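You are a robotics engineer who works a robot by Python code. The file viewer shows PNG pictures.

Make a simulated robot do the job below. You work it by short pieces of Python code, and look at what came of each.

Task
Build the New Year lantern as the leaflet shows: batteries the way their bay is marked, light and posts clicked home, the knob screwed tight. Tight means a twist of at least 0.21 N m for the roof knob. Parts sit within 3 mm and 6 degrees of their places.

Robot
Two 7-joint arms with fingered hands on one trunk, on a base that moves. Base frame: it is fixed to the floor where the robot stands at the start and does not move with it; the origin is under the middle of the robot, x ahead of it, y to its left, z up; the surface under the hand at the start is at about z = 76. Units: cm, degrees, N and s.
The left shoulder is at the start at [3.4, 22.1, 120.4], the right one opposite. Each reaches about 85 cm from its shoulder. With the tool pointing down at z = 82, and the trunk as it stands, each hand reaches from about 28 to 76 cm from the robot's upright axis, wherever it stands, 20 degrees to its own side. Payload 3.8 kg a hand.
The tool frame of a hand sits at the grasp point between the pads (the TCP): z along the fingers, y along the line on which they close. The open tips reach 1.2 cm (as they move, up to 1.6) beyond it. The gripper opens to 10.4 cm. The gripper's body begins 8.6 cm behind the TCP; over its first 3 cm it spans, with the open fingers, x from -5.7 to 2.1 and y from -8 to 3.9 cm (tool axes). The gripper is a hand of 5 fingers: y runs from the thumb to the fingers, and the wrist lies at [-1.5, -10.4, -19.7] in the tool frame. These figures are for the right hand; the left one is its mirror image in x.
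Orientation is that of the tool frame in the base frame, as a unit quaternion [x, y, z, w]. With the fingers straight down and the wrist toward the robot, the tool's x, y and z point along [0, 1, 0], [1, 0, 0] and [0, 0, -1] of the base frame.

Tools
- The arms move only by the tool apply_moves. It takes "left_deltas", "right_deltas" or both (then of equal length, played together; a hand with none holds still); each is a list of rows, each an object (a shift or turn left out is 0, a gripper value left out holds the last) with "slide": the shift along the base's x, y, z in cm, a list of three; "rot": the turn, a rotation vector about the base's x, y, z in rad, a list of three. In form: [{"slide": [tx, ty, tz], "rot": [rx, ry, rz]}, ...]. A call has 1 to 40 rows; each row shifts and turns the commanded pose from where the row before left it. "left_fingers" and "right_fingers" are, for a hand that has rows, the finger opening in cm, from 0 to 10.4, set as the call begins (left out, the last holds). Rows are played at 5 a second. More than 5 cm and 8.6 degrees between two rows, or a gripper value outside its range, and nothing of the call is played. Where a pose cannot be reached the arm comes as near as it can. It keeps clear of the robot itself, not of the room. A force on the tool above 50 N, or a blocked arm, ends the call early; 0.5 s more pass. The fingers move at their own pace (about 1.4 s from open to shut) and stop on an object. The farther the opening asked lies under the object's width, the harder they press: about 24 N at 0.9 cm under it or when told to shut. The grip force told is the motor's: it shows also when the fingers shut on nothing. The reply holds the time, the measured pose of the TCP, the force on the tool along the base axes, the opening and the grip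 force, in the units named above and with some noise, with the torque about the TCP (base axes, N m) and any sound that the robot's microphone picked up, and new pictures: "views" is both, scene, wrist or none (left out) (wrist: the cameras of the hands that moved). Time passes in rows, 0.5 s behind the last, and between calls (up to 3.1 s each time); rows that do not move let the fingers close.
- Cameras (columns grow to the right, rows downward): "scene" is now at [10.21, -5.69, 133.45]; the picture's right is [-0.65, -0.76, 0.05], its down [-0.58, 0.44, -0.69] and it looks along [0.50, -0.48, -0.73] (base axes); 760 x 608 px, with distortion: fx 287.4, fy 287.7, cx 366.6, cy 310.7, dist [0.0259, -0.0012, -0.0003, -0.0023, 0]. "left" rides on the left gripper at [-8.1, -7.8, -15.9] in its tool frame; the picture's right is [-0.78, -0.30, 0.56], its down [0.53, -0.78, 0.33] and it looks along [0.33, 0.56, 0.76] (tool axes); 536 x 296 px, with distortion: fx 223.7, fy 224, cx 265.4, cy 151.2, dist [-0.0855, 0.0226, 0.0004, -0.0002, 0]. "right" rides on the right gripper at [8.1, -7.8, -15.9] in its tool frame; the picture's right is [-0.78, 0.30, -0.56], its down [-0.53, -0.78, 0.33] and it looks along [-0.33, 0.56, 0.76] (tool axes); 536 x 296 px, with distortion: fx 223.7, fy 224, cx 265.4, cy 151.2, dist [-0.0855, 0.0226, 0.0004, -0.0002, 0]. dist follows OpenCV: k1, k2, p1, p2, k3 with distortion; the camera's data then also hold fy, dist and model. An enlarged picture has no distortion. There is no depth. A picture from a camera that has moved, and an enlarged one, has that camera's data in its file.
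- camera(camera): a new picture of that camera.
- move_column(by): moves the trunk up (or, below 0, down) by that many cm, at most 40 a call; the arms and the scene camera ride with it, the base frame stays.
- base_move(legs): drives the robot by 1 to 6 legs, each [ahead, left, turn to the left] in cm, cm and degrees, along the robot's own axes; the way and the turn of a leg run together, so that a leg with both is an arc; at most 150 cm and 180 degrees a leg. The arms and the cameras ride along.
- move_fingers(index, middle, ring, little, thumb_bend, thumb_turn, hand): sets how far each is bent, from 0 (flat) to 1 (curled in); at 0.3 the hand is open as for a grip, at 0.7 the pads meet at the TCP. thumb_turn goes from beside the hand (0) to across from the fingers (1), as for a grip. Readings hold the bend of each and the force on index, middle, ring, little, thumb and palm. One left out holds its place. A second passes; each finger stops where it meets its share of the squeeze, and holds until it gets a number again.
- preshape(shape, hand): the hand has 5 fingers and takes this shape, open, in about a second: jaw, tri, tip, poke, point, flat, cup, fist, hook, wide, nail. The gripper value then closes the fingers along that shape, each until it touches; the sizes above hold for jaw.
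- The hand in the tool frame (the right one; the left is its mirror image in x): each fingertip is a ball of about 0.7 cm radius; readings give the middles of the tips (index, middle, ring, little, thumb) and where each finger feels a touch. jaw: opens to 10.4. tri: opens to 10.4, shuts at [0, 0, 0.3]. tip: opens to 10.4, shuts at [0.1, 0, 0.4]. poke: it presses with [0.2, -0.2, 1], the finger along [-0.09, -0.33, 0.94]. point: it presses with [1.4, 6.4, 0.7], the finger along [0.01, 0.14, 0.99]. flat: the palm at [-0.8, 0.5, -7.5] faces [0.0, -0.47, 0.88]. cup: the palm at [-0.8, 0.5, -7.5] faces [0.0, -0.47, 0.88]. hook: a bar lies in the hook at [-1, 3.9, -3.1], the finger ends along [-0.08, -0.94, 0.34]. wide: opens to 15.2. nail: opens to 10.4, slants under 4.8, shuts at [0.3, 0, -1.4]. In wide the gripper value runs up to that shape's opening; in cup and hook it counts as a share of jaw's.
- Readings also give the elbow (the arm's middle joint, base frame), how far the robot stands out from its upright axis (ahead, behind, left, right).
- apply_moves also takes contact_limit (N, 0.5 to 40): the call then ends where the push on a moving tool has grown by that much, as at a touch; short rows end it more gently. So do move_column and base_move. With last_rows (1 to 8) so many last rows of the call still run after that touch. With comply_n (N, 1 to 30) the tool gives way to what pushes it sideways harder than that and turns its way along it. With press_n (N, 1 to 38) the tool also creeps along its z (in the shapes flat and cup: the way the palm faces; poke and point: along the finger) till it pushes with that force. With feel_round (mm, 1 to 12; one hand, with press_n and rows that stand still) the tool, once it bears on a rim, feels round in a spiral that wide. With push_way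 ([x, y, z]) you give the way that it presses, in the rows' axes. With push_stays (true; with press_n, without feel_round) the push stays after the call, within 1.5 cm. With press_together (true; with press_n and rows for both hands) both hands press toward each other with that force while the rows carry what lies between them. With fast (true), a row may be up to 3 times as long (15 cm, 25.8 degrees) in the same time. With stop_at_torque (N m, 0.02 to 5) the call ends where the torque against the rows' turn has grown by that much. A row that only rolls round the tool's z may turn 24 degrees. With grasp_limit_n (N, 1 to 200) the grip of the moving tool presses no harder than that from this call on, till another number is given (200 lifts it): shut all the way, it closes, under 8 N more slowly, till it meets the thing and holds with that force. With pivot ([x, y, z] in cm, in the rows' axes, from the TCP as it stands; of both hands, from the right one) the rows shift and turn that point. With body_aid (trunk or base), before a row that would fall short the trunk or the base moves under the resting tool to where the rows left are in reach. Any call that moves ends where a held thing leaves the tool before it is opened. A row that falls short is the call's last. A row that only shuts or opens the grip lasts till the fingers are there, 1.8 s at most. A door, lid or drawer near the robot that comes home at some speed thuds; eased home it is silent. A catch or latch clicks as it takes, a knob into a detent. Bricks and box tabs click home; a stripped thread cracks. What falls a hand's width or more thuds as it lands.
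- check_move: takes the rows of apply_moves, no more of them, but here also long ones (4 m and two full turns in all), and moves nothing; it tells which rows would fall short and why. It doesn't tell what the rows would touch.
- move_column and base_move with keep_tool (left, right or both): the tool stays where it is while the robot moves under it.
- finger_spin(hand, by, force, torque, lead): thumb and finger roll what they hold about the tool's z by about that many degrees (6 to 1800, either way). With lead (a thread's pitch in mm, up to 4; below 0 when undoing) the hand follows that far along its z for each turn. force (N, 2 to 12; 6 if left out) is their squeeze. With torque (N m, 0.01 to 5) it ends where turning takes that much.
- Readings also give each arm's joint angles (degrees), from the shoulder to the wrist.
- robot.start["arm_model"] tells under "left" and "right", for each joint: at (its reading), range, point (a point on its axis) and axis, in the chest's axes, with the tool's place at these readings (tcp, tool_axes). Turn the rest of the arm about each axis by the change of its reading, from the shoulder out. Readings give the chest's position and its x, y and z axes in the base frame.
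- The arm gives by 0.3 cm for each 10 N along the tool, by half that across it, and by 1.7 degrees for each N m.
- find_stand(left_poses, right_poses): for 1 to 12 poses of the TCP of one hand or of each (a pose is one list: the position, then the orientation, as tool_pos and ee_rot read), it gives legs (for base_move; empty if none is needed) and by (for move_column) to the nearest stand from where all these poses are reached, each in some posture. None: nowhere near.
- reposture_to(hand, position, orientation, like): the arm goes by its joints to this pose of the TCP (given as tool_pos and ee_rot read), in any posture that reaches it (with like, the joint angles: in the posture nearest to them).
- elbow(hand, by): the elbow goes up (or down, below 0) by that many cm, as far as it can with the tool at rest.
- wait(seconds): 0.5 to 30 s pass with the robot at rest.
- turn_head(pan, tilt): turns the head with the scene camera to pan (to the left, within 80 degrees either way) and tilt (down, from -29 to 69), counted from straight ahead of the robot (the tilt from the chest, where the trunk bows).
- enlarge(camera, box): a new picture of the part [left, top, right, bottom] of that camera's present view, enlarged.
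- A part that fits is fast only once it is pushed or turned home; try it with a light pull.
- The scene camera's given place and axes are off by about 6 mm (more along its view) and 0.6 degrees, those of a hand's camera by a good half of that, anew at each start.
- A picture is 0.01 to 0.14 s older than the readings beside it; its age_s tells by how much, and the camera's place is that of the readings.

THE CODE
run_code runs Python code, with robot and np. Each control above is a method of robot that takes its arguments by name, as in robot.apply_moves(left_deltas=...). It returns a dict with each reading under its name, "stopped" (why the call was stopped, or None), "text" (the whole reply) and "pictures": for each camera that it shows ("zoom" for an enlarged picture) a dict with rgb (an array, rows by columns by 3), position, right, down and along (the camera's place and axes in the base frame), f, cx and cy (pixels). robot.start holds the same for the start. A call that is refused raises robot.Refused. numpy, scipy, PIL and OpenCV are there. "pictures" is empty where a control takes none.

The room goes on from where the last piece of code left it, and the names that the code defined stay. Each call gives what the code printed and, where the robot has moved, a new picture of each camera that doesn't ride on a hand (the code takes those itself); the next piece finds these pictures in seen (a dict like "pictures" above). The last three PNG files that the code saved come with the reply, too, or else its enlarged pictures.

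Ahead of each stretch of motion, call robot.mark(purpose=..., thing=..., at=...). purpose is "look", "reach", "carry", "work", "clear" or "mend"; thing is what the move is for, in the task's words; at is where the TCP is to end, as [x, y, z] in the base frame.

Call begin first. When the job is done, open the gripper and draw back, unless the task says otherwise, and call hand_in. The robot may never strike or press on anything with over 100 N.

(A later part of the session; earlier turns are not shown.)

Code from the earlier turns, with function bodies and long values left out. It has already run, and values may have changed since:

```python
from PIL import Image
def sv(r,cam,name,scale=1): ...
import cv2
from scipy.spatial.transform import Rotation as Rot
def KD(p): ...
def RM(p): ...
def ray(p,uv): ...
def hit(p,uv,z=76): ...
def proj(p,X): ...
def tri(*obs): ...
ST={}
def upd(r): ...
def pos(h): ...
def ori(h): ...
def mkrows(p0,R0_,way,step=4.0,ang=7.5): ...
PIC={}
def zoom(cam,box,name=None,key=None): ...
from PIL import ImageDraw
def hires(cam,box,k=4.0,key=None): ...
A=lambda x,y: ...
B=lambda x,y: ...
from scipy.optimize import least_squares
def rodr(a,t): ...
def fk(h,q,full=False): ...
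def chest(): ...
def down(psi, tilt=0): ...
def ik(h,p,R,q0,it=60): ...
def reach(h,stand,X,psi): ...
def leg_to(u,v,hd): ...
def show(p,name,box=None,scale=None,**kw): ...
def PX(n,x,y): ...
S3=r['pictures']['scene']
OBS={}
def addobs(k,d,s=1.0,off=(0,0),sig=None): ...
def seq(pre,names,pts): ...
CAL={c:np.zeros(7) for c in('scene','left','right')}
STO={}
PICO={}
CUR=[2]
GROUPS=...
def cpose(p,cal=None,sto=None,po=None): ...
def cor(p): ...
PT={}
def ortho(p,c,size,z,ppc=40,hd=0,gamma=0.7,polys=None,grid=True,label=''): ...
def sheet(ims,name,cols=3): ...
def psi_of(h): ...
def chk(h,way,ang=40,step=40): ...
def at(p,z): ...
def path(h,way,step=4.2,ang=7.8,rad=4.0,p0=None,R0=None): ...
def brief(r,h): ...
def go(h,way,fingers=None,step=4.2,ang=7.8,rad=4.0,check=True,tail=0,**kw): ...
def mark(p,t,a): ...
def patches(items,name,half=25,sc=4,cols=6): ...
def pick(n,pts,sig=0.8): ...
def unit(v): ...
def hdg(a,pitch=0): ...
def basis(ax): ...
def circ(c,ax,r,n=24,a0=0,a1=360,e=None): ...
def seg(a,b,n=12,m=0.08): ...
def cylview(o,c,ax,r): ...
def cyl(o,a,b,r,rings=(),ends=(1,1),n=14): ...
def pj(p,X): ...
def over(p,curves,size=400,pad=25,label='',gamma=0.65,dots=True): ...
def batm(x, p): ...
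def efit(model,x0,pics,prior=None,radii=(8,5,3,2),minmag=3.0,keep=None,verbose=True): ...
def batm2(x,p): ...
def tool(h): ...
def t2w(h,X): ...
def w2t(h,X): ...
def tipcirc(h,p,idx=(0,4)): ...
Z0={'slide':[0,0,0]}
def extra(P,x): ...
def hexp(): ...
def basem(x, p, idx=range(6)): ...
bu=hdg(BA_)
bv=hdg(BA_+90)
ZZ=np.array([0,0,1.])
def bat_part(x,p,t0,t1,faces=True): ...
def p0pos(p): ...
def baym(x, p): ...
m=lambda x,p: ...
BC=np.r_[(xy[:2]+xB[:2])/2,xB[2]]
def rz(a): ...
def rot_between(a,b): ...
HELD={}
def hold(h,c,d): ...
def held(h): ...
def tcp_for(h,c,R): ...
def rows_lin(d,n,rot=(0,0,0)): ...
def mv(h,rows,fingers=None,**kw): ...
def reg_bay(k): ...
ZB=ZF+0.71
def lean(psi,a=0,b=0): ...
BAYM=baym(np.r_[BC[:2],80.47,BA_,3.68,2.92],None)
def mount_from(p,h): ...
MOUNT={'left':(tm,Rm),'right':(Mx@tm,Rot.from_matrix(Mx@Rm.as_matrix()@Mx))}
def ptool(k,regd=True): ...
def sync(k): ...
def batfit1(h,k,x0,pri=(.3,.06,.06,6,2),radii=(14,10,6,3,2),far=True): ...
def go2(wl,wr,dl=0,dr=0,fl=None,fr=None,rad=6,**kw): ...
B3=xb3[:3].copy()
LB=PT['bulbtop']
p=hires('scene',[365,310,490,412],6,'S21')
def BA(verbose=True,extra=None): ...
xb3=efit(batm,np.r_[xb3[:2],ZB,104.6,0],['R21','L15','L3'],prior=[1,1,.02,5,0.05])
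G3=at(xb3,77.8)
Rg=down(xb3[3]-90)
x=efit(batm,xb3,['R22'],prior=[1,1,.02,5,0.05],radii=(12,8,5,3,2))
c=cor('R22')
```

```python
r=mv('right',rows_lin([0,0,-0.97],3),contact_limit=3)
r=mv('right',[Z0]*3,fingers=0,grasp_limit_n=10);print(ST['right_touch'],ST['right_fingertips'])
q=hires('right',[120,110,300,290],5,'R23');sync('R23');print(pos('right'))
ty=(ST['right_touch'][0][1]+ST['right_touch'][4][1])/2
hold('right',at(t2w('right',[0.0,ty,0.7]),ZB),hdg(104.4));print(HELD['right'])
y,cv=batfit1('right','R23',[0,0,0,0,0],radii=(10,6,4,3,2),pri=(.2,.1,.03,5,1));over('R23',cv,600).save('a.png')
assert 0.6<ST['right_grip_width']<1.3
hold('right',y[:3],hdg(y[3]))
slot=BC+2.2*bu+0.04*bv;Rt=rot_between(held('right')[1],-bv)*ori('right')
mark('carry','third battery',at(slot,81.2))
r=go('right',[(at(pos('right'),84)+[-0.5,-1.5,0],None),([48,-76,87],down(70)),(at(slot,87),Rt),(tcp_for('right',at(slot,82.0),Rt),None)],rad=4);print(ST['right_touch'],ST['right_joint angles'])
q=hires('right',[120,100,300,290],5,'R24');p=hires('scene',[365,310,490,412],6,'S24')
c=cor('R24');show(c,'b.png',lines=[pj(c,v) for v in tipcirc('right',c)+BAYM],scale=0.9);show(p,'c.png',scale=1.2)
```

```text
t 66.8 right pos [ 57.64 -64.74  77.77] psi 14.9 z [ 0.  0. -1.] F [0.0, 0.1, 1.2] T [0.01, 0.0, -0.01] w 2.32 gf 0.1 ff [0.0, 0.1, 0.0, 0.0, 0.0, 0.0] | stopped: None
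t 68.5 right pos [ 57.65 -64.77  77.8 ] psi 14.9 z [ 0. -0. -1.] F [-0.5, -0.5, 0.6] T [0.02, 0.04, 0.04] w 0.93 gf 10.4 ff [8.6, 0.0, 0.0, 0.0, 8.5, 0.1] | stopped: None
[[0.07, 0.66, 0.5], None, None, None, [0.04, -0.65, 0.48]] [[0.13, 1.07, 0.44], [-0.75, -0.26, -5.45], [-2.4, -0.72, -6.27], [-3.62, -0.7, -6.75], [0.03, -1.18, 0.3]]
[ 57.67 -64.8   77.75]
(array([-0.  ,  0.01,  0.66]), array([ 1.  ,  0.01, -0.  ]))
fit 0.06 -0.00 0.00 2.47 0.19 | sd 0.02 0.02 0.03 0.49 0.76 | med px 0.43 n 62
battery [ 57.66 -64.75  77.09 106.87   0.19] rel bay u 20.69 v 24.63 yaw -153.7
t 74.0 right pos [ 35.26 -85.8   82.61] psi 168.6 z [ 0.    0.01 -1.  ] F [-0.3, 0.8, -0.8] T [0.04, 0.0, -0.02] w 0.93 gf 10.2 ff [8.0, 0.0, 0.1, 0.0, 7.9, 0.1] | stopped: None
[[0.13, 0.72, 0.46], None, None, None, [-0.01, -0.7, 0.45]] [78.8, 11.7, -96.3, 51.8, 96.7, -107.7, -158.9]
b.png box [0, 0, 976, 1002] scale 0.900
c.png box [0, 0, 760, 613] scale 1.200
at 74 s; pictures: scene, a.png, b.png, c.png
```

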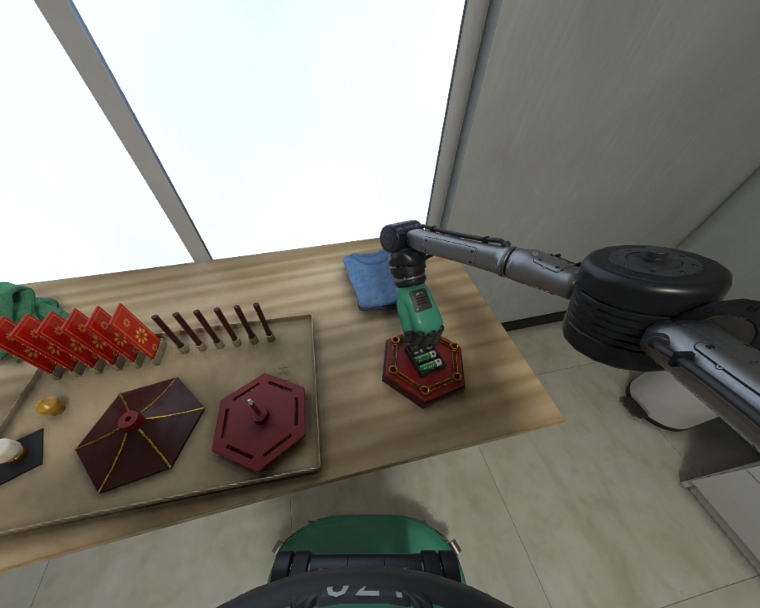

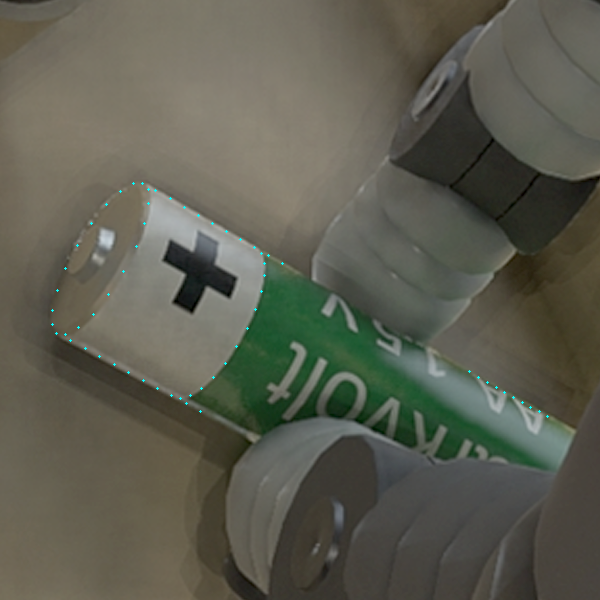

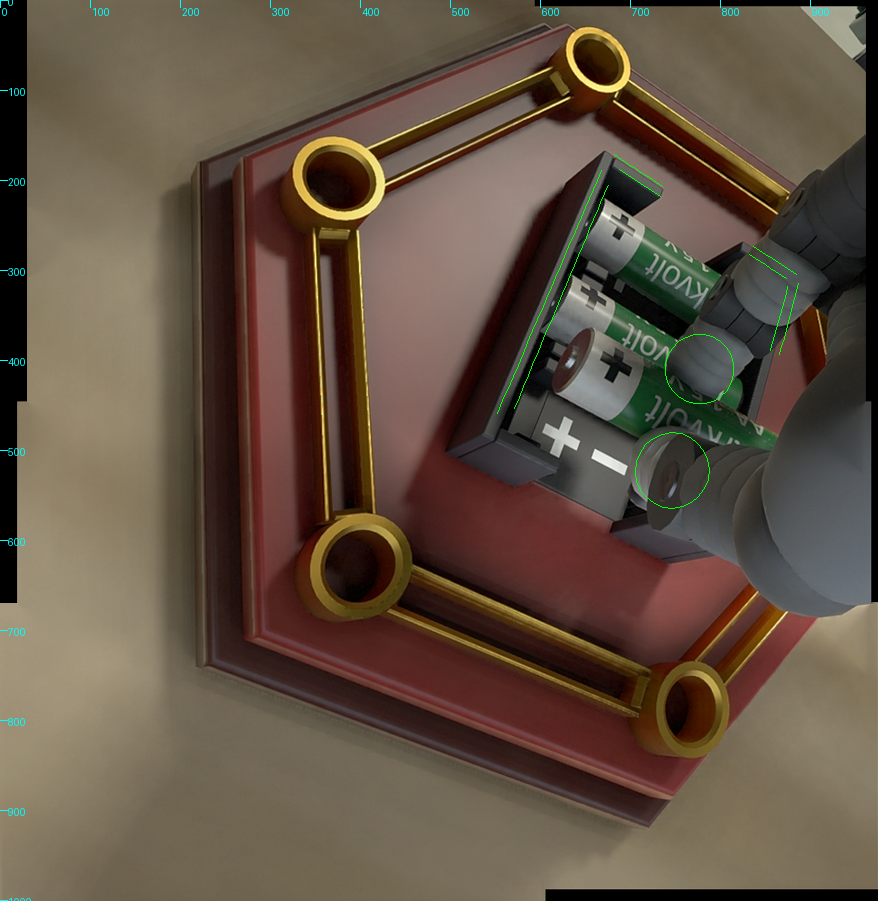

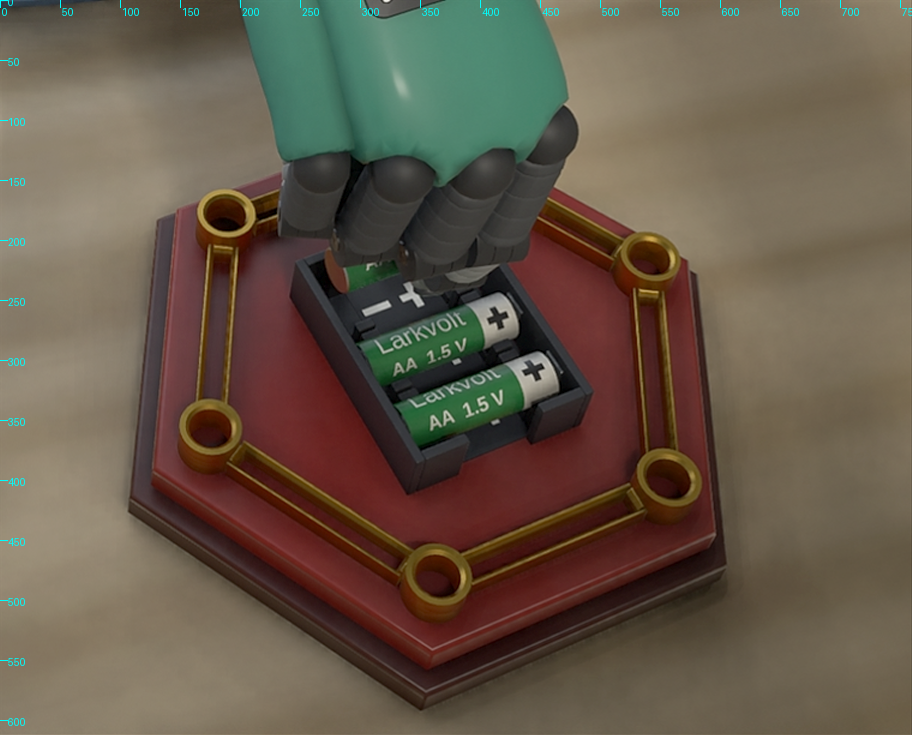

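```python
addobs('R24',{'so2':(597,58),'so3':(338,179),'so4':(361,561),'so5':(689,705)},0.9)
sd=BA(False,extra=extra);print(CAL,hexp())
c,_,a=hexp();BC=np.array([33.24,-85.68,79.62]);BANG=20.6
def goldkeep(p,X,uv):
    if '_gold' not in p:
        hsv=cv2.cvtColor(p['rgb'],cv2.COLOR_RGB2HSV);g=((hsv[...,0]>=12)&(hsv[...,0]<=32)&(hsv[...,1]>110)&(hsv[...,2]>60)).astype(np.uint8)
        p['_gold']=cv2.dilate(g,np.ones((9,9),np.uint8))
    h,w=p['_gold'].shape;return p['_gold'][np.clip(uv[:,1].astype(int),0,h-1),np.clip(uv[:,0].astype(int),0,w-1)].astype(float)
def socks(idx=range(6),inner=True):
    out=[]
    for i in idx:
        c=BC+7.5*hdg(BANG+60*i);out.append(circ(c,ZZ,0.9,30,0,348))
        if inner: out.append(circ(c-0.0*ZZ,ZZ,0.69,30,0,348))
    return out
def reg(k,curves=None,pri=(.07,.07,.07,.2,.2,.1),radii=None,keep=goldkeep):
    PICO[k]=np.zeros(6);p=cor(k);o=p['position'];curves=curves or socks(inner=False)
    def mod(x,p_):
        R=Rot.from_rotvec(np.radians(x[:3])).inv();return [o+R.apply(c-o-x[3:]) for c in curves]
    x=efit(mod,np.zeros(6),[p],prior=pri,radii=radii or ((14,9,5,3,2) if p['cam']!='scene' else (6,4,2)),keep=keep);PICO[k]=x
    if p['cam']!='scene': sync(k)
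reg('R24');reg('S24')
y,cv=batfit1('right','R24',[0,0,0,0,0],radii=(8,6,4,3,2))
over('R24',cv+BAYM+socks([2,3,4,5]),1000).save('a.png')
```

```text
{'scene': array([ 0.24, -0.26,  0.05, -0.1 , -0.76,  1.21,  0.12]), 'left': array([ 0.14, -0.06, -0.08,  0.12, -0.12, -0.51, -0.04]), 'right': array([ 0.07, -0.06,  0.18, -0.51, -0.37, -0.37, -0.02])} (array([ 33.68, -85.46,  79.37]), np.float64(7.473636718364607), np.float64(20.874359416342173))
fit 0.00 0.00 -0.01 0.09 0.05 0.03 | sd 0.07 0.07 0.07 0.04 0.04 0.07 | med px 0.89 n 32
fit -0.02 0.01 -0.03 -0.12 -0.12 0.01 | sd 0.06 0.06 0.06 0.08 0.08 0.08 | med px 1.17 n 116
fit -0.13 -0.06 0.03 -4.22 -0.19 | sd 0.03 0.04 0.05 1.00 1.35 | med px 0.86 n 37
battery [  35.25  -85.75   81.95 -103.66   -0.19] rel bay u 1.99 v 0.26 yaw -4.3
at 74 s; pictures: a.png
```

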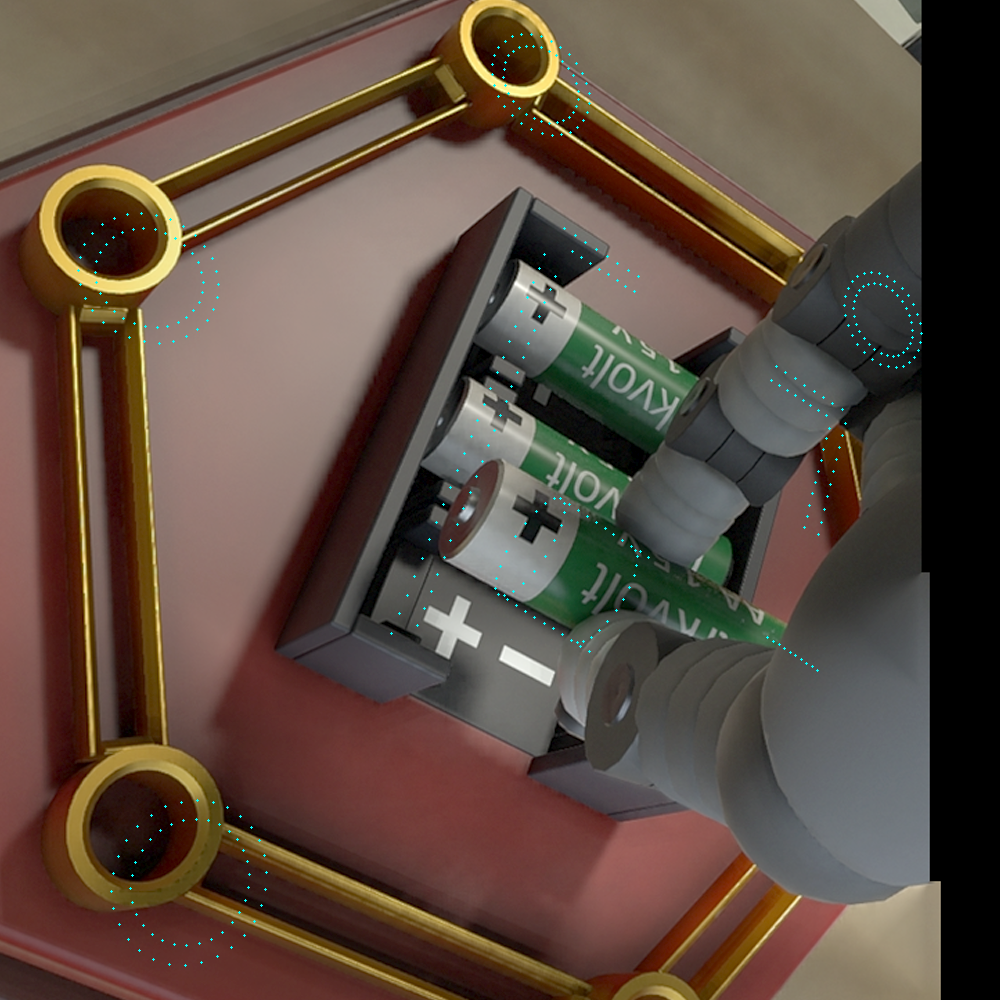

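```python
for f in('so2','so3','so4','so5'): del OBS[('R24',f)]
addobs('R24',{'so3':(597,58),'so4':(338,179),'so5':(361,561),'so0':(689,705)},0.9);PICO['R24']=np.zeros(6)
sd=BA(False,extra=extra);sd=BA(False,extra=extra);print(CAL,hexp(),PICO['R24'])
reg('R24');reg('S24')
y,cv=batfit1('right','R24',[0,0,0,0,0],radii=(10,6,4,3,2))
over('R24',cv+BAYM+socks([3,4,5,0]),1000).save('a.png')
```

```text
{'scene': array([ 0.21, -0.06,  0.16,  0.12, -0.81,  0.69,  0.07]), 'left': array([ 0.24,  0.03,  0.05,  0.16, -0.11, -0.84, -0.02]), 'right': array([ 0.05, -0.17,  0.17,  0.07,  0.29, -0.51, -0.04])} (array([ 33.2 , -85.74,  79.58]), np.float64(7.507566963453626), np.float64(20.444139405194722)) [ 0.01 -0.   -0.01  0.03  0.01  0.06]
fit 0.01 0.00 0.05 0.02 0.07 -0.03 | sd 0.07 0.06 0.04 0.02 0.02 0.02 | med px 0.22 n 113
fit 0.02 0.02 0.05 0.12 -0.03 -0.08 | sd 0.06 0.06 0.05 0.07 0.07 0.06 | med px 0.24 n 150
fit -0.00 0.07 -0.02 0.35 0.76 | sd 0.02 0.03 0.05 0.48 0.79 | med px 0.52 n 62
battery [ 35.27 -85.88  81.85 -99.02   0.76] rel bay u 2.04 v 0.13 yaw 0.4
at 74 s; pictures: a.png
```

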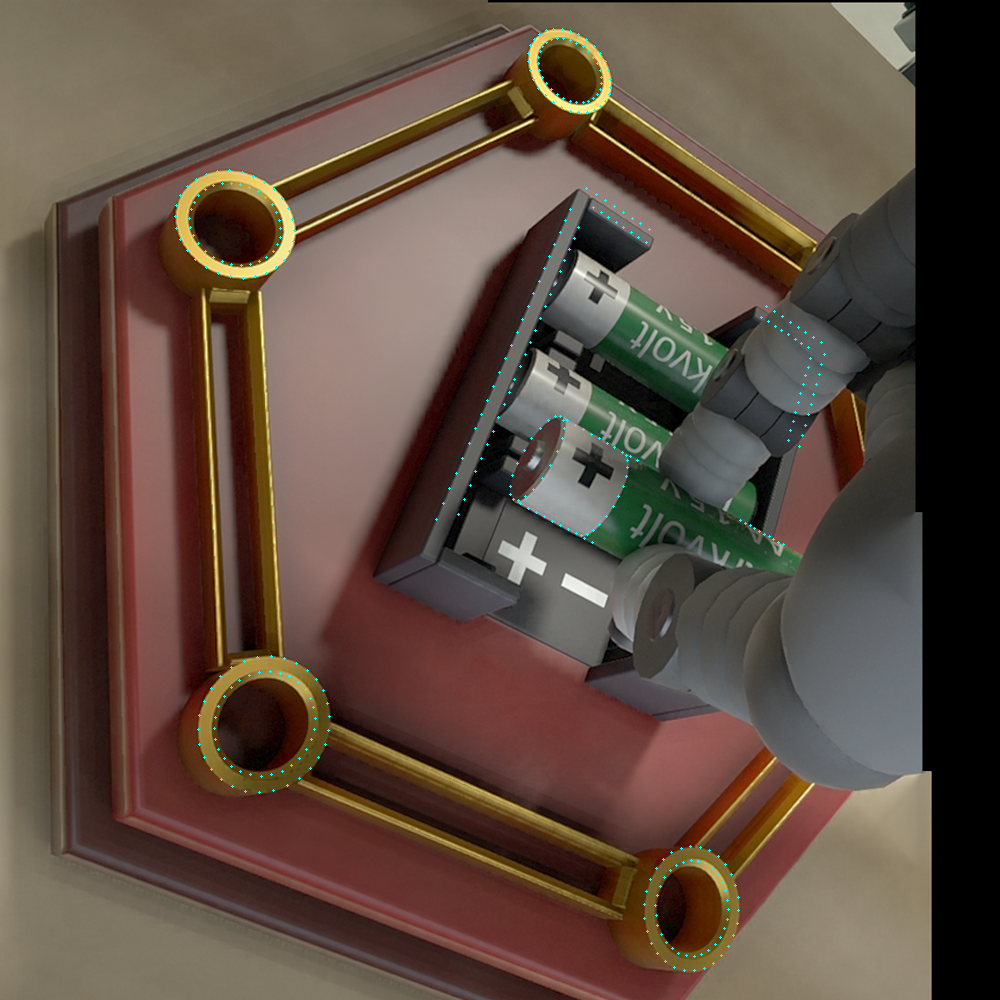

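```python
hold('right',y[:3],hdg(y[3]))
rows=rows_lin(0.17*bu-0.09*bv-0.45*ZZ,2)+rows_lin(-0.95*ZZ,5)+[Z0]
r=mv('right',rows,contact_limit=3);print(ST['right_touch'])
q=hires('right',[120,100,300,290],5,'R25');reg('R25')
y,cv=batfit1('right','R25',[0,0,0,0,0],radii=(6,4,3,2))
over('R25',cv+BAYM,800).save('a.png')
```

```text
t 75.8 right pos [ 35.46 -85.93  81.41] psi 168.6 z [ 0.    0.01 -1.  ] F [0.7, 1.2, -0.2] T [0.02, -0.01, 0.01] w 0.93 gf 10.1 ff [8.0, 0.0, 0.0, 0.1, 7.9, 0.1] | stopped: None
[[0.08, 0.65, 0.5], None, None, None, [0.02, -0.69, 0.53]]
fit 0.00 0.00 -0.01 -0.02 -0.02 0.06 | sd 0.07 0.07 0.06 0.03 0.03 0.03 | med px 1.23 n 79
fit 0.01 0.00 0.01 0.09 0.97 | sd 0.03 0.03 0.05 0.47 0.81 | med px 0.46 n 62
battery [ 35.36 -86.24  80.65 -98.89   0.97] rel bay u 2.18 v -0.20 yaw 0.5
at 76 s; pictures: scene, a.png
```

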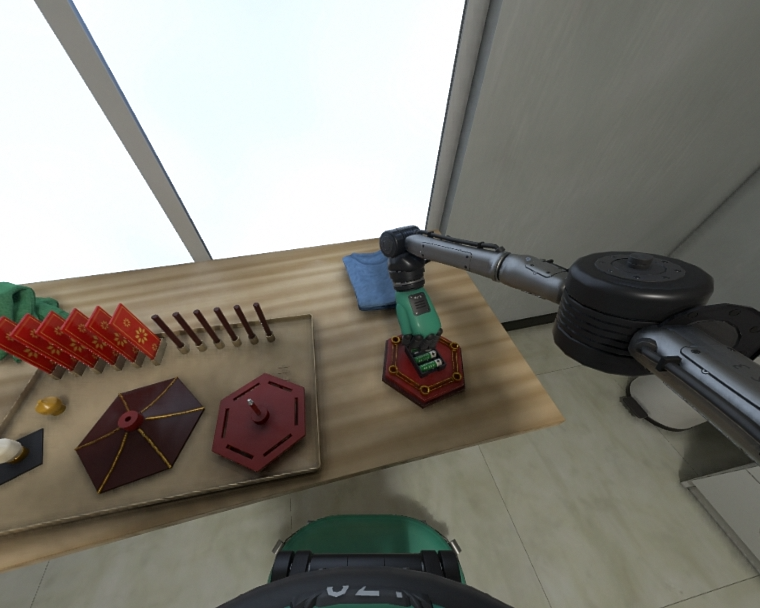

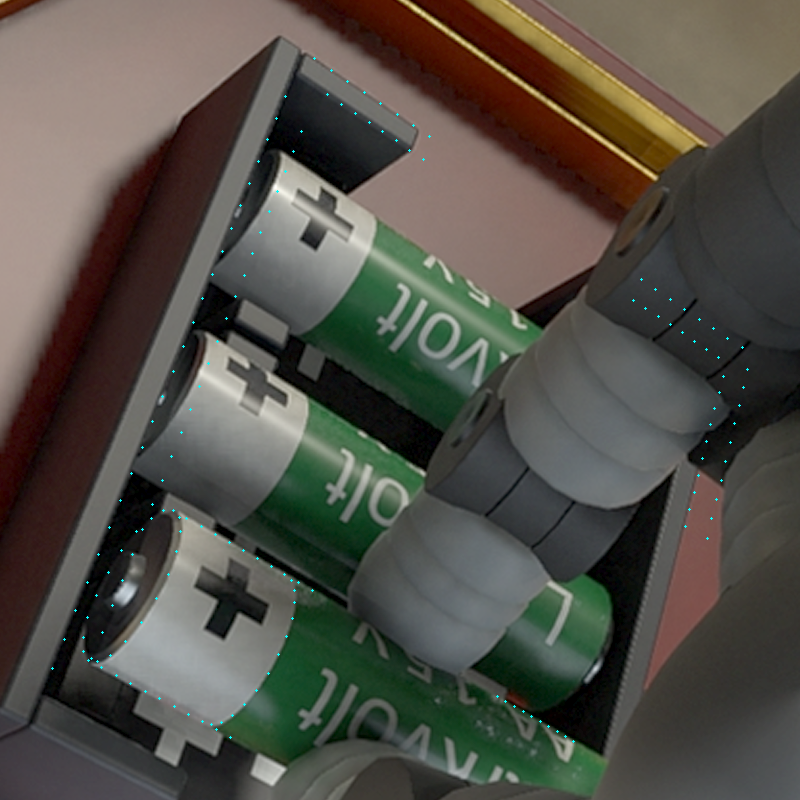

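```python
def gradim(p,s=1.5):
    im=cv2.GaussianBlur((255*(p['rgb']/255.)**0.6).astype(np.float32),(0,0),s);return cv2.Sobel(im,cv2.CV_32F,1,0,ksize=3)/8,cv2.Sobel(im,cv2.CV_32F,0,1,ksize=3)/8
def escore(p,G,curves,cap=10):
    cs=[pj(p,c) for c in curves];uv=np.vstack(cs);T=np.vstack([np.gradient(c,axis=0) for c in cs]);T/=np.linalg.norm(T,axis=1)[:,None]+1e-9
    h,w=G[0].shape[:2];ok=(uv[:,0]>0)&(uv[:,1]>0)&(uv[:,0]<w-1)&(uv[:,1]<h-1);i=np.round(uv[ok]).astype(int);T=T[ok]
    gx,gy=G[0][i[:,1],i[:,0]],G[1][i[:,1],i[:,0]]
    n=np.linalg.norm(gx*T[:,1:]-gy*T[:,:1],axis=1);t=np.linalg.norm(gx*T[:,:1]+gy*T[:,1:],axis=1)
    return np.clip(n-t,0,cap).sum()
def coarse(p,fn,grid):
    G=gradim(p);sc=[escore(p,G,fn(np.array(g))) for g in grid];return np.array(grid[int(np.argmax(sc))])
def grid2(r,s): a=np.arange(-r,r+1e-6,s);return [(x,y) for x in a for y in a]
def reg(k,curves=None,pri=(.07,.07,.07,.2,.2,.1),keep=goldkeep,rng=0.45):
    PICO[k]=np.zeros(6);p=cor(k);o=p['position'];curves=curves or socks(inner=False)
    g=coarse(p,lambda g:[c-[g[0],g[1],0] for c in curves],grid2(rng,0.045));x0=np.r_[0,0,0,g,0]
    def mod(x,p_):
        R=Rot.from_rotvec(np.radians(x[:3])).inv();return [o+R.apply(c-o-x[3:]) for c in curves]
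    print(k,end=' reg ');x=efit(mod,x0,[p],prior=pri,radii=(5,3,2),keep=keep);PICO[k]=x
    if p['cam']!='scene': sync(k)
reg('R25')
y,cv=batfit1('right','R25',[0,0,0,0,0],radii=(6,4,3,2))
over('R25',cv+BAYM,700).save('a.png')
```

```text
R25 reg fit 0.02 -0.00 -0.00 0.09 0.24 0.00 | sd 0.06 0.06 0.04 0.02 0.02 0.02 | med px 0.23 n 114
fit 0.01 0.00 0.02 0.08 0.97 | sd 0.03 0.03 0.05 0.47 0.81 | med px 0.48 n 62
battery [ 35.47 -85.97  80.59 -98.89   0.97] rel bay u 2.24 v 0.07 yaw 0.5
at 76 s; pictures: a.png
```

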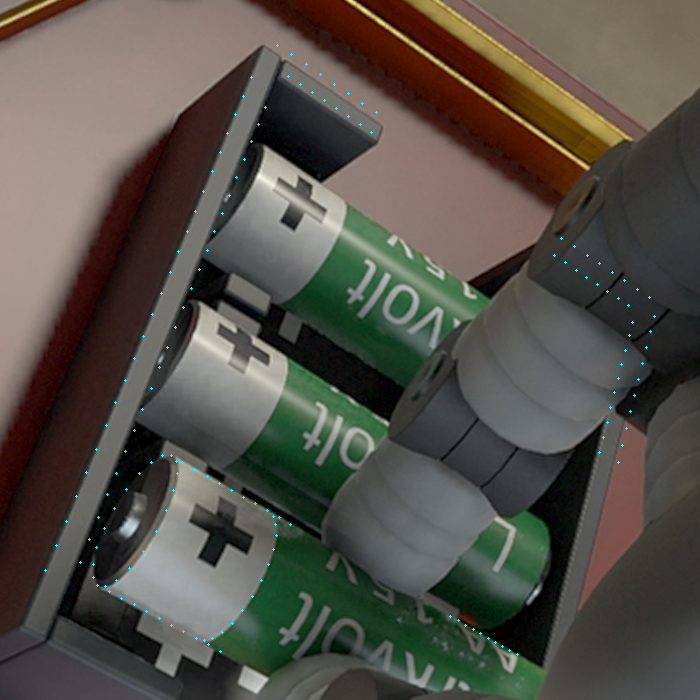

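```python
r=mv('right',[{'slide':[0,0,-0.1]},{'slide':[0,0,0.25]},{'slide':[0,0,0.7]}],fingers=1.7)
q=hires('right',[120,100,300,290],5,'R26');reg('R26')
hold('right',at(BC+2.2*bu,80.1),-bv)
y,cv=batfit1('right','R26',[0,0,0,0,0],radii=(10,6,4,3,2));print(w2t('right',y[:3]),pos('right'))
over('R26',cv+BAYM,700).save('a.png')
```

```text
t 76.8 right pos [ 35.4  -86.02  82.05] psi 168.4 z [ 0.    0.01 -1.  ] F [-0.2, 0.2, -0.4] T [-0.03, -0.01, 0.02] w 1.58 gf 0.1 ff [0.0, 0.0, 0.1, 0.0, 0.0, 0.1] | stopped: None
R26 reg fit 0.02 -0.01 0.06 0.11 0.20 -0.05 | sd 0.07 0.06 0.04 0.02 0.02 0.02 | med px 0.25 n 114
fit -0.05 0.03 0.00 -0.03 0.16 | sd 0.03 0.03 0.05 0.55 1.01 | med px 0.51 n 62
battery [ 35.45 -85.99  80.1  -99.43   0.16] rel bay u 2.23 v 0.05 yaw -0.0
[-0.03 -0.07  1.93] [ 35.37 -86.02  82.03]
at 77 s; pictures: scene, a.png
```

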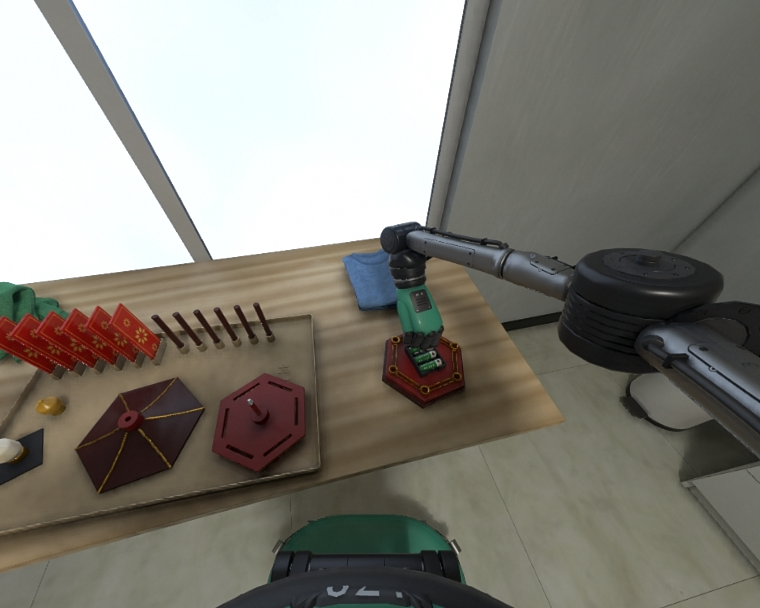

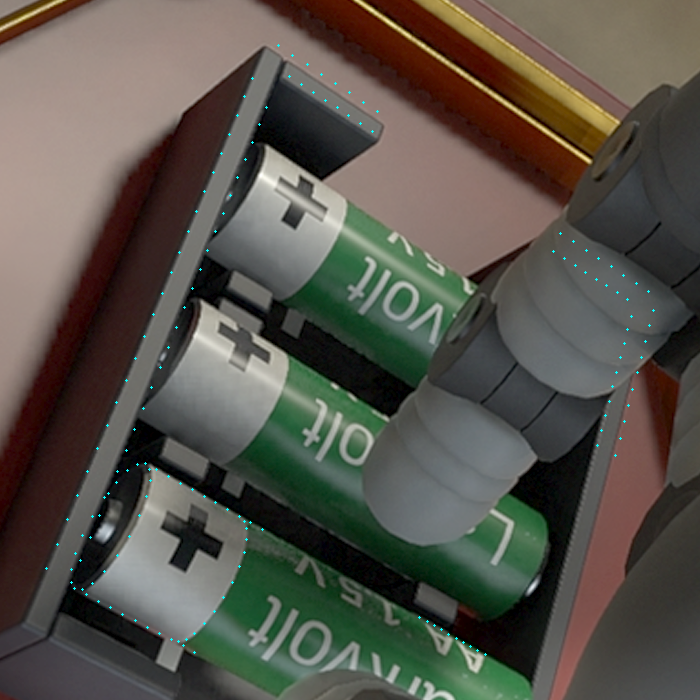

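```python
mark('work','third battery',at(BC+2.2*bu,80.9))
r=mv('right',[Z0]*8,fingers=0,grasp_limit_n=18,press_n=12)
q=hires('right',[120,100,300,290],5,'R27');reg('R27')
hold('right',at(BC+2.2*bu,79.7),-bv)
y,cv=batfit1('right','R27',[0,0,0,0,0],radii=(10,6,4,3,2),pri=(.1,.04,.3,3,2))
over('R27',cv+BAYM,600).save('a.png')
for uv in[(682,482),(760,462),(760,590),(690,342)]:print(uv,[hit(S3,uv,z) for z in(0,40,80)])
def watch(h,Cc,T,nxy):
    t,Rm_=MOUNT[h];dc=Rm_.apply(unit([nxy[0],nxy[1],1]));d=unit(np.array(T)-Cc);best=None
    for ps in range(-180,180,2):
        D=rot_between(down(ps).apply(dc),d)
        if best is None or D.magnitude()<best[0]:best=(D.magnitude(),D*down(ps),ps)
    R=best[1];return np.array(Cc)-R.apply(t),R,np.degrees(best[0]),best[2]
for hd_,dist,z in[(-128,42,108),(-135,42,108),(-120,40,108)]:
    P_,R_,tl,ps=watch('right',at(BC+dist*hdg(hd_),z),at(BC,89),(-0.5,-0.1));print(P_,np.linalg.norm((P_-BC)[:2]),tl,ps,'wrist',P_+R_.apply([-1.5,-10.4,-19.7]))
    chk('right',[(at(pos('right'),92),None),([25,-100,98],down(100)),(P_,R_)])
```

```text
t 79.1 right pos [ 35.3  -86.06  81.1 ] psi 168.6 z [-0.  0. -1.] F [-0.6, -0.1, 11.8] T [-0.01, 0.06, -0.02] w 0.0 gf 5.4 ff [0.0, 0.0, 0.1, 0.0, 0.0, 0.1] | stopped: None
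   > heard: snap
R27 reg fit 0.03 0.01 0.05 0.05 0.08 -0.07 | sd 0.06 0.06 0.04 0.02 0.02 0.02 | med px 0.26 n 116
fit -0.02 0.02 -0.15 0.21 0.97 | sd 0.03 0.03 0.08 0.77 0.97 | med px 0.25 n 52
battery [ 35.43 -86.02  79.55 -99.18   0.97] rel bay u 2.22 v 0.02 yaw 0.2
(682, 482) [array([ -35.19, -175.58,    0.  ]), array([ -21.17, -140.01,   40.  ]), array([  -7.14, -104.45,   80.  ])]
(760, 462) [array([ -47.84, -210.16,    0.  ]), array([ -30.01, -164.2 ,   40.  ]), array([ -12.19, -118.24,   80.  ])]
(760, 590) [array([ -61.84, -162.16,    0.  ]), array([ -39.8 , -130.63,   40.  ]), array([-17.77, -99.1 ,  80.  ])]
(690, 342) [array([  -6.28, -253.85,    0.  ]), array([  -0.95, -194.75,   40.  ]), array([   4.38, -135.65,   80.  ])]
[  23.98 -113.12   99.5 ] 28.962328466651165 39.38440505216976 40 wrist [  10.7  -128.89  108.08]
5 rows: every row is in reach
[  20.66 -111.81   99.39] 29.00291398705178 39.38551307286769 32 wrist [   5.54 -125.83  107.97]
5 rows: every row is in reach
[  28.81 -112.55   99.23] 27.23374927768198 38.31778983488292 48 wrist [  17.93 -129.87  108.19]
5 rows: right hand would fall short: row 5 (row 5: joint 5 at its end (1 is at the shoulder); short by 4.4 cm and 20.0 degrees; the last pose is in reach with the trunk moved by -10.0 cm; with body_aid the robot looks for a place from which the rows are in reach)
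at 79 s; pictures: scene, a.png
```

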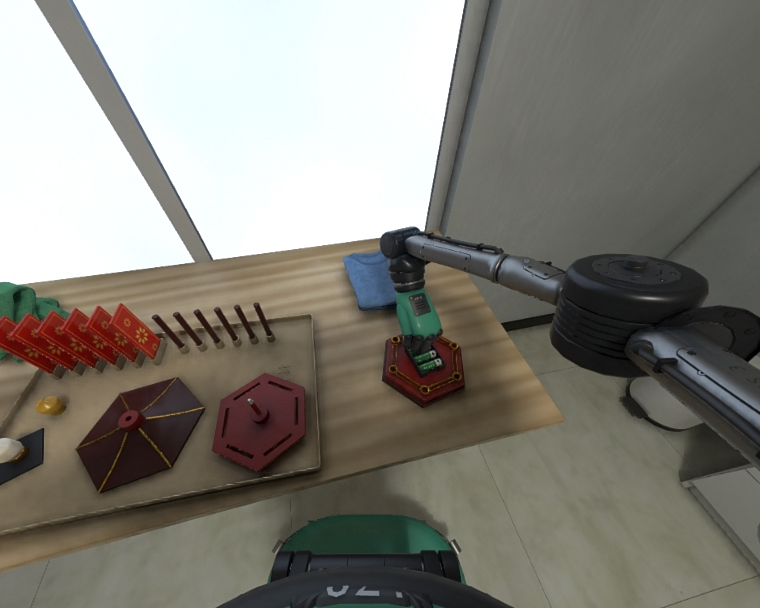

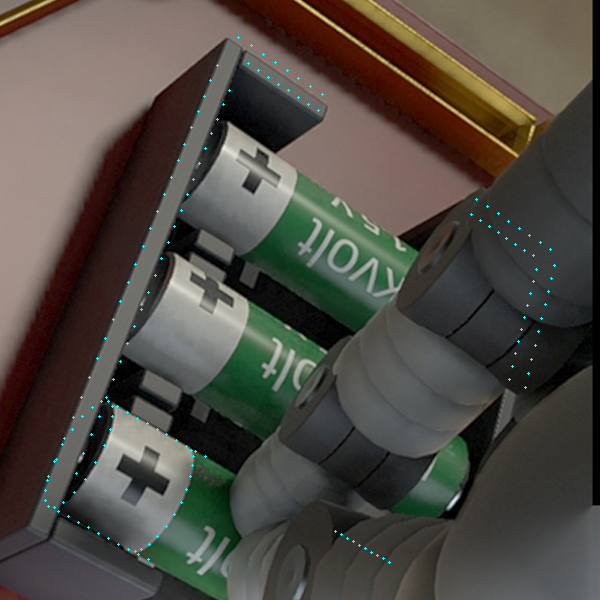

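```python
PW,RW,_,_=watch('right',at(BC+42*hdg(-130),108),at(BC,89),(-0.5,-0.1))
mark('clear','third battery',PW)
r=go('right',[(at(pos('right'),91),None),([26,-100,97],down(100)),(PW,RW)],rad=6)
mark('reach','light',at(LB,80.5))
r=upd(robot.preshape(shape='tri',hand='left'));brief(r,'left');print(ST['left_fingertips'],ST['left_bend'])
q=hires('right',[40,20,300,250],6,'R28');reg('R28');c=cor('R28');show(c,'a.png',lines=[pj(c,v) for v in socks(inner=False)+BAYM])
def platem(x,p,a=None,b=None): # cx,cy,ztop,heading, half long, half short
    u=hdg(x[3]);v=hdg(x[3]+90);c=x[:3];a=a or x[4];b=b or x[5];C=[c+a*u+b*v,c-a*u+b*v,c-a*u-b*v,c+a*u-b*v]
    return [seg(C[i],C[(i+1)%4],16) for i in range(4)]
xl=efit(platem,np.r_[LB[:2],76.68,2.5,3.62,2.92],['L21','L4','L2','R0','S1'],prior=[.3,.3,.1,3,.1,.1],radii=(5,3,2))
def vortho(k,c,size,ppc=60,label='',gamma=0.7):
    """view on the vertical plane through c that faces the camera"""
    p=cor(k);n=unit(at(np.array(c)-p['position'],0));rt=np.array([n[1],-n[0],0]);w,h=int(size[0]*ppc),int(size[1]*ppc)
    cs=[(0,0),(w,0),(w,h),(0,h)];X=[np.array(c)+rt*(x-w/2)/ppc-ZZ*(y-h/2)/ppc for x,y in cs]
    o=cv2.warpPerspective(p['rgb'],cv2.getPerspectiveTransform(np.float32(cs),np.float32(pj(p,np.array(X)))),(w,h),flags=cv2.INTER_CUBIC|cv2.WARP_INVERSE_MAP)
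    I=Image.fromarray((255*(o/255.)**gamma).astype(np.uint8));d=ImageDraw.Draw(I)
    for i in range(-int(size[0]/2),int(size[0]/2)+1):
        for j in range(-int(size[1]/2),int(size[1]/2)+1):
            x,y=w/2+i*ppc,h/2+j*ppc;s=5 if i==j==0 else 1;d.line([(x-s,y),(x+s,y)],fill=(0,255,255));d.line([(x,y-s),(x,y+s)],fill=(0,255,255))
    d.text((3,3),label+k,fill=(0,255,0));return I
sheet([vortho(k,at(LB,80),(6,10)) for k in('S2','S1')]+[vortho(k,at(PT['knobtop'],79),(6,10)) for k in('S2','S4')],'b.png',4)
print(PT['bulbtop'],PT['knobtop'])
```

```text
t 84.0 right pos [  23.11 -112.72   99.14] psi 34.5 z [ 0.41  0.48 -0.77] F [0.3, -0.5, 0.2] T [0.02, 0.03, -0.01] w 0.0 gf 18.0 ff [0.1, 0.0, 0.0, 0.0, 0.0, 0.1] | stopped: None
t 85.3 left pos [ 55.04 -14.26  92.53] psi -15.0 z [ 0.  0. -1.] F [-1.0, 1.1, -0.5] T [0.0, 0.0, 0.01] w 9.88 gf 0.0 ff [0.0, 0.1, 0.0, 0.0, 0.0, 0.0] | stopped: None
[[-0.76, 5.42, 0.46], [0.87, 5.32, 0.4], [2.58, -0.68, -5.55], [3.71, -0.81, -6.27], [0.0, -5.92, 0.18]] [0.32, 0.34, 0.95, 0.96, 0.32, 0.98]
R28 reg fit -0.01 -0.10 0.05 0.35 0.18 0.07 | sd 0.05 0.06 0.05 0.05 0.05 0.06 | med px 0.26 n 180
a.png box [0, 0, 1697, 1496] scale 0.668
fit 57.18 -14.50 76.69 2.58 3.65 2.98 | sd 0.01 0.01 0.03 0.21 0.01 0.01 | med px 0.49 n 272
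[ 57.14 -14.44  82.46] [ 63.73 -19.32  80.64]
at 90 s; pictures: scene, a.png, b.png
```

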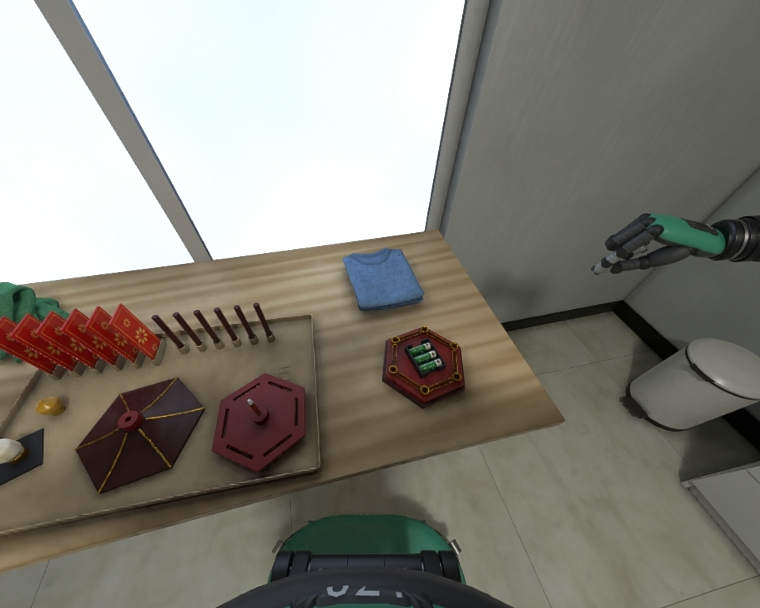

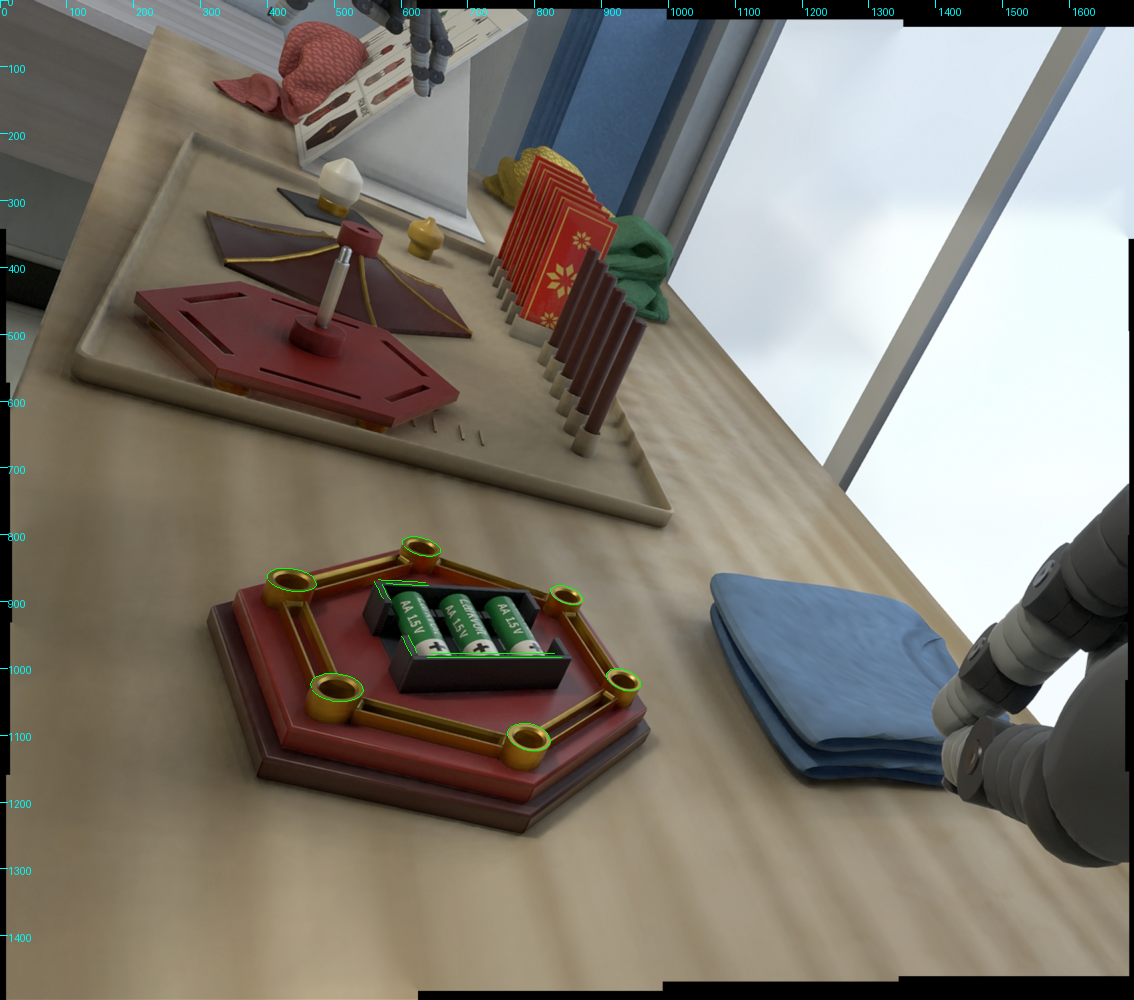

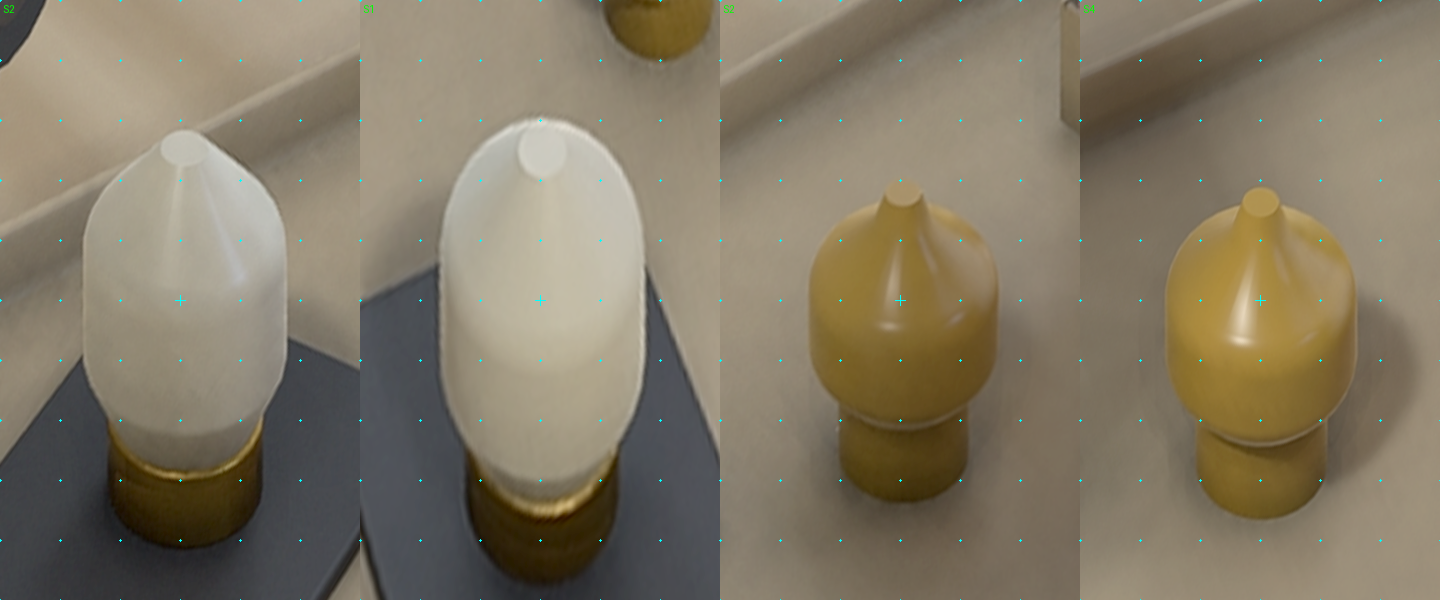

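```python
LC=np.array([57.16,-14.47,76.68]);GL=at(LC,80.5)
r=go('left',[(at(GL,86),down(-15)),(GL,None)],fingers=5.2,step=3,rad=3)
q=hires('left',[230,110,420,296],5,'L29');sync('L29');print(pos('left'),ST['left_fingertips'])
x=efit(lambda x,p:platem(x,p,3.65,2.98),np.r_[LC,2.58],['L29'],prior=[.3,.3,.02,1],radii=(14,9,5,3,2));print(w2t('left',x[:3]))
c=cor('L29');show(c,'a.png',lines=[pj(c,v) for v in tipcirc('left',c,(0,1,4))+platem(x,c,3.65,2.98)],scale=0.8)
```

```text
t 91.7 left pos [ 57.16 -14.38  80.41] psi -15.0 z [ 0.  0. -1.] F [-0.2, 0.4, 0.4] T [0.0, 0.04, -0.02] w 5.1 gf 0.1 ff [0.0, 0.0, 0.0, 0.0, 0.1, 0.0] | stopped: None
[ 57.17 -14.38  80.51] [[-0.88, 3.25, 0.49], [0.9, 3.3, 0.39], [2.58, -0.68, -5.55], [3.58, -0.8, -6.18], [-0.03, -3.43, 0.33]]
fit 57.05 -14.38 76.68 2.41 | sd 0.01 0.01 0.02 0.22 | med px 0.06 n 41
[-0.04 -0.12  3.83]
a.png box [0, 0, 1037, 988] scale 0.800
at 92 s; pictures: scene, a.png
```

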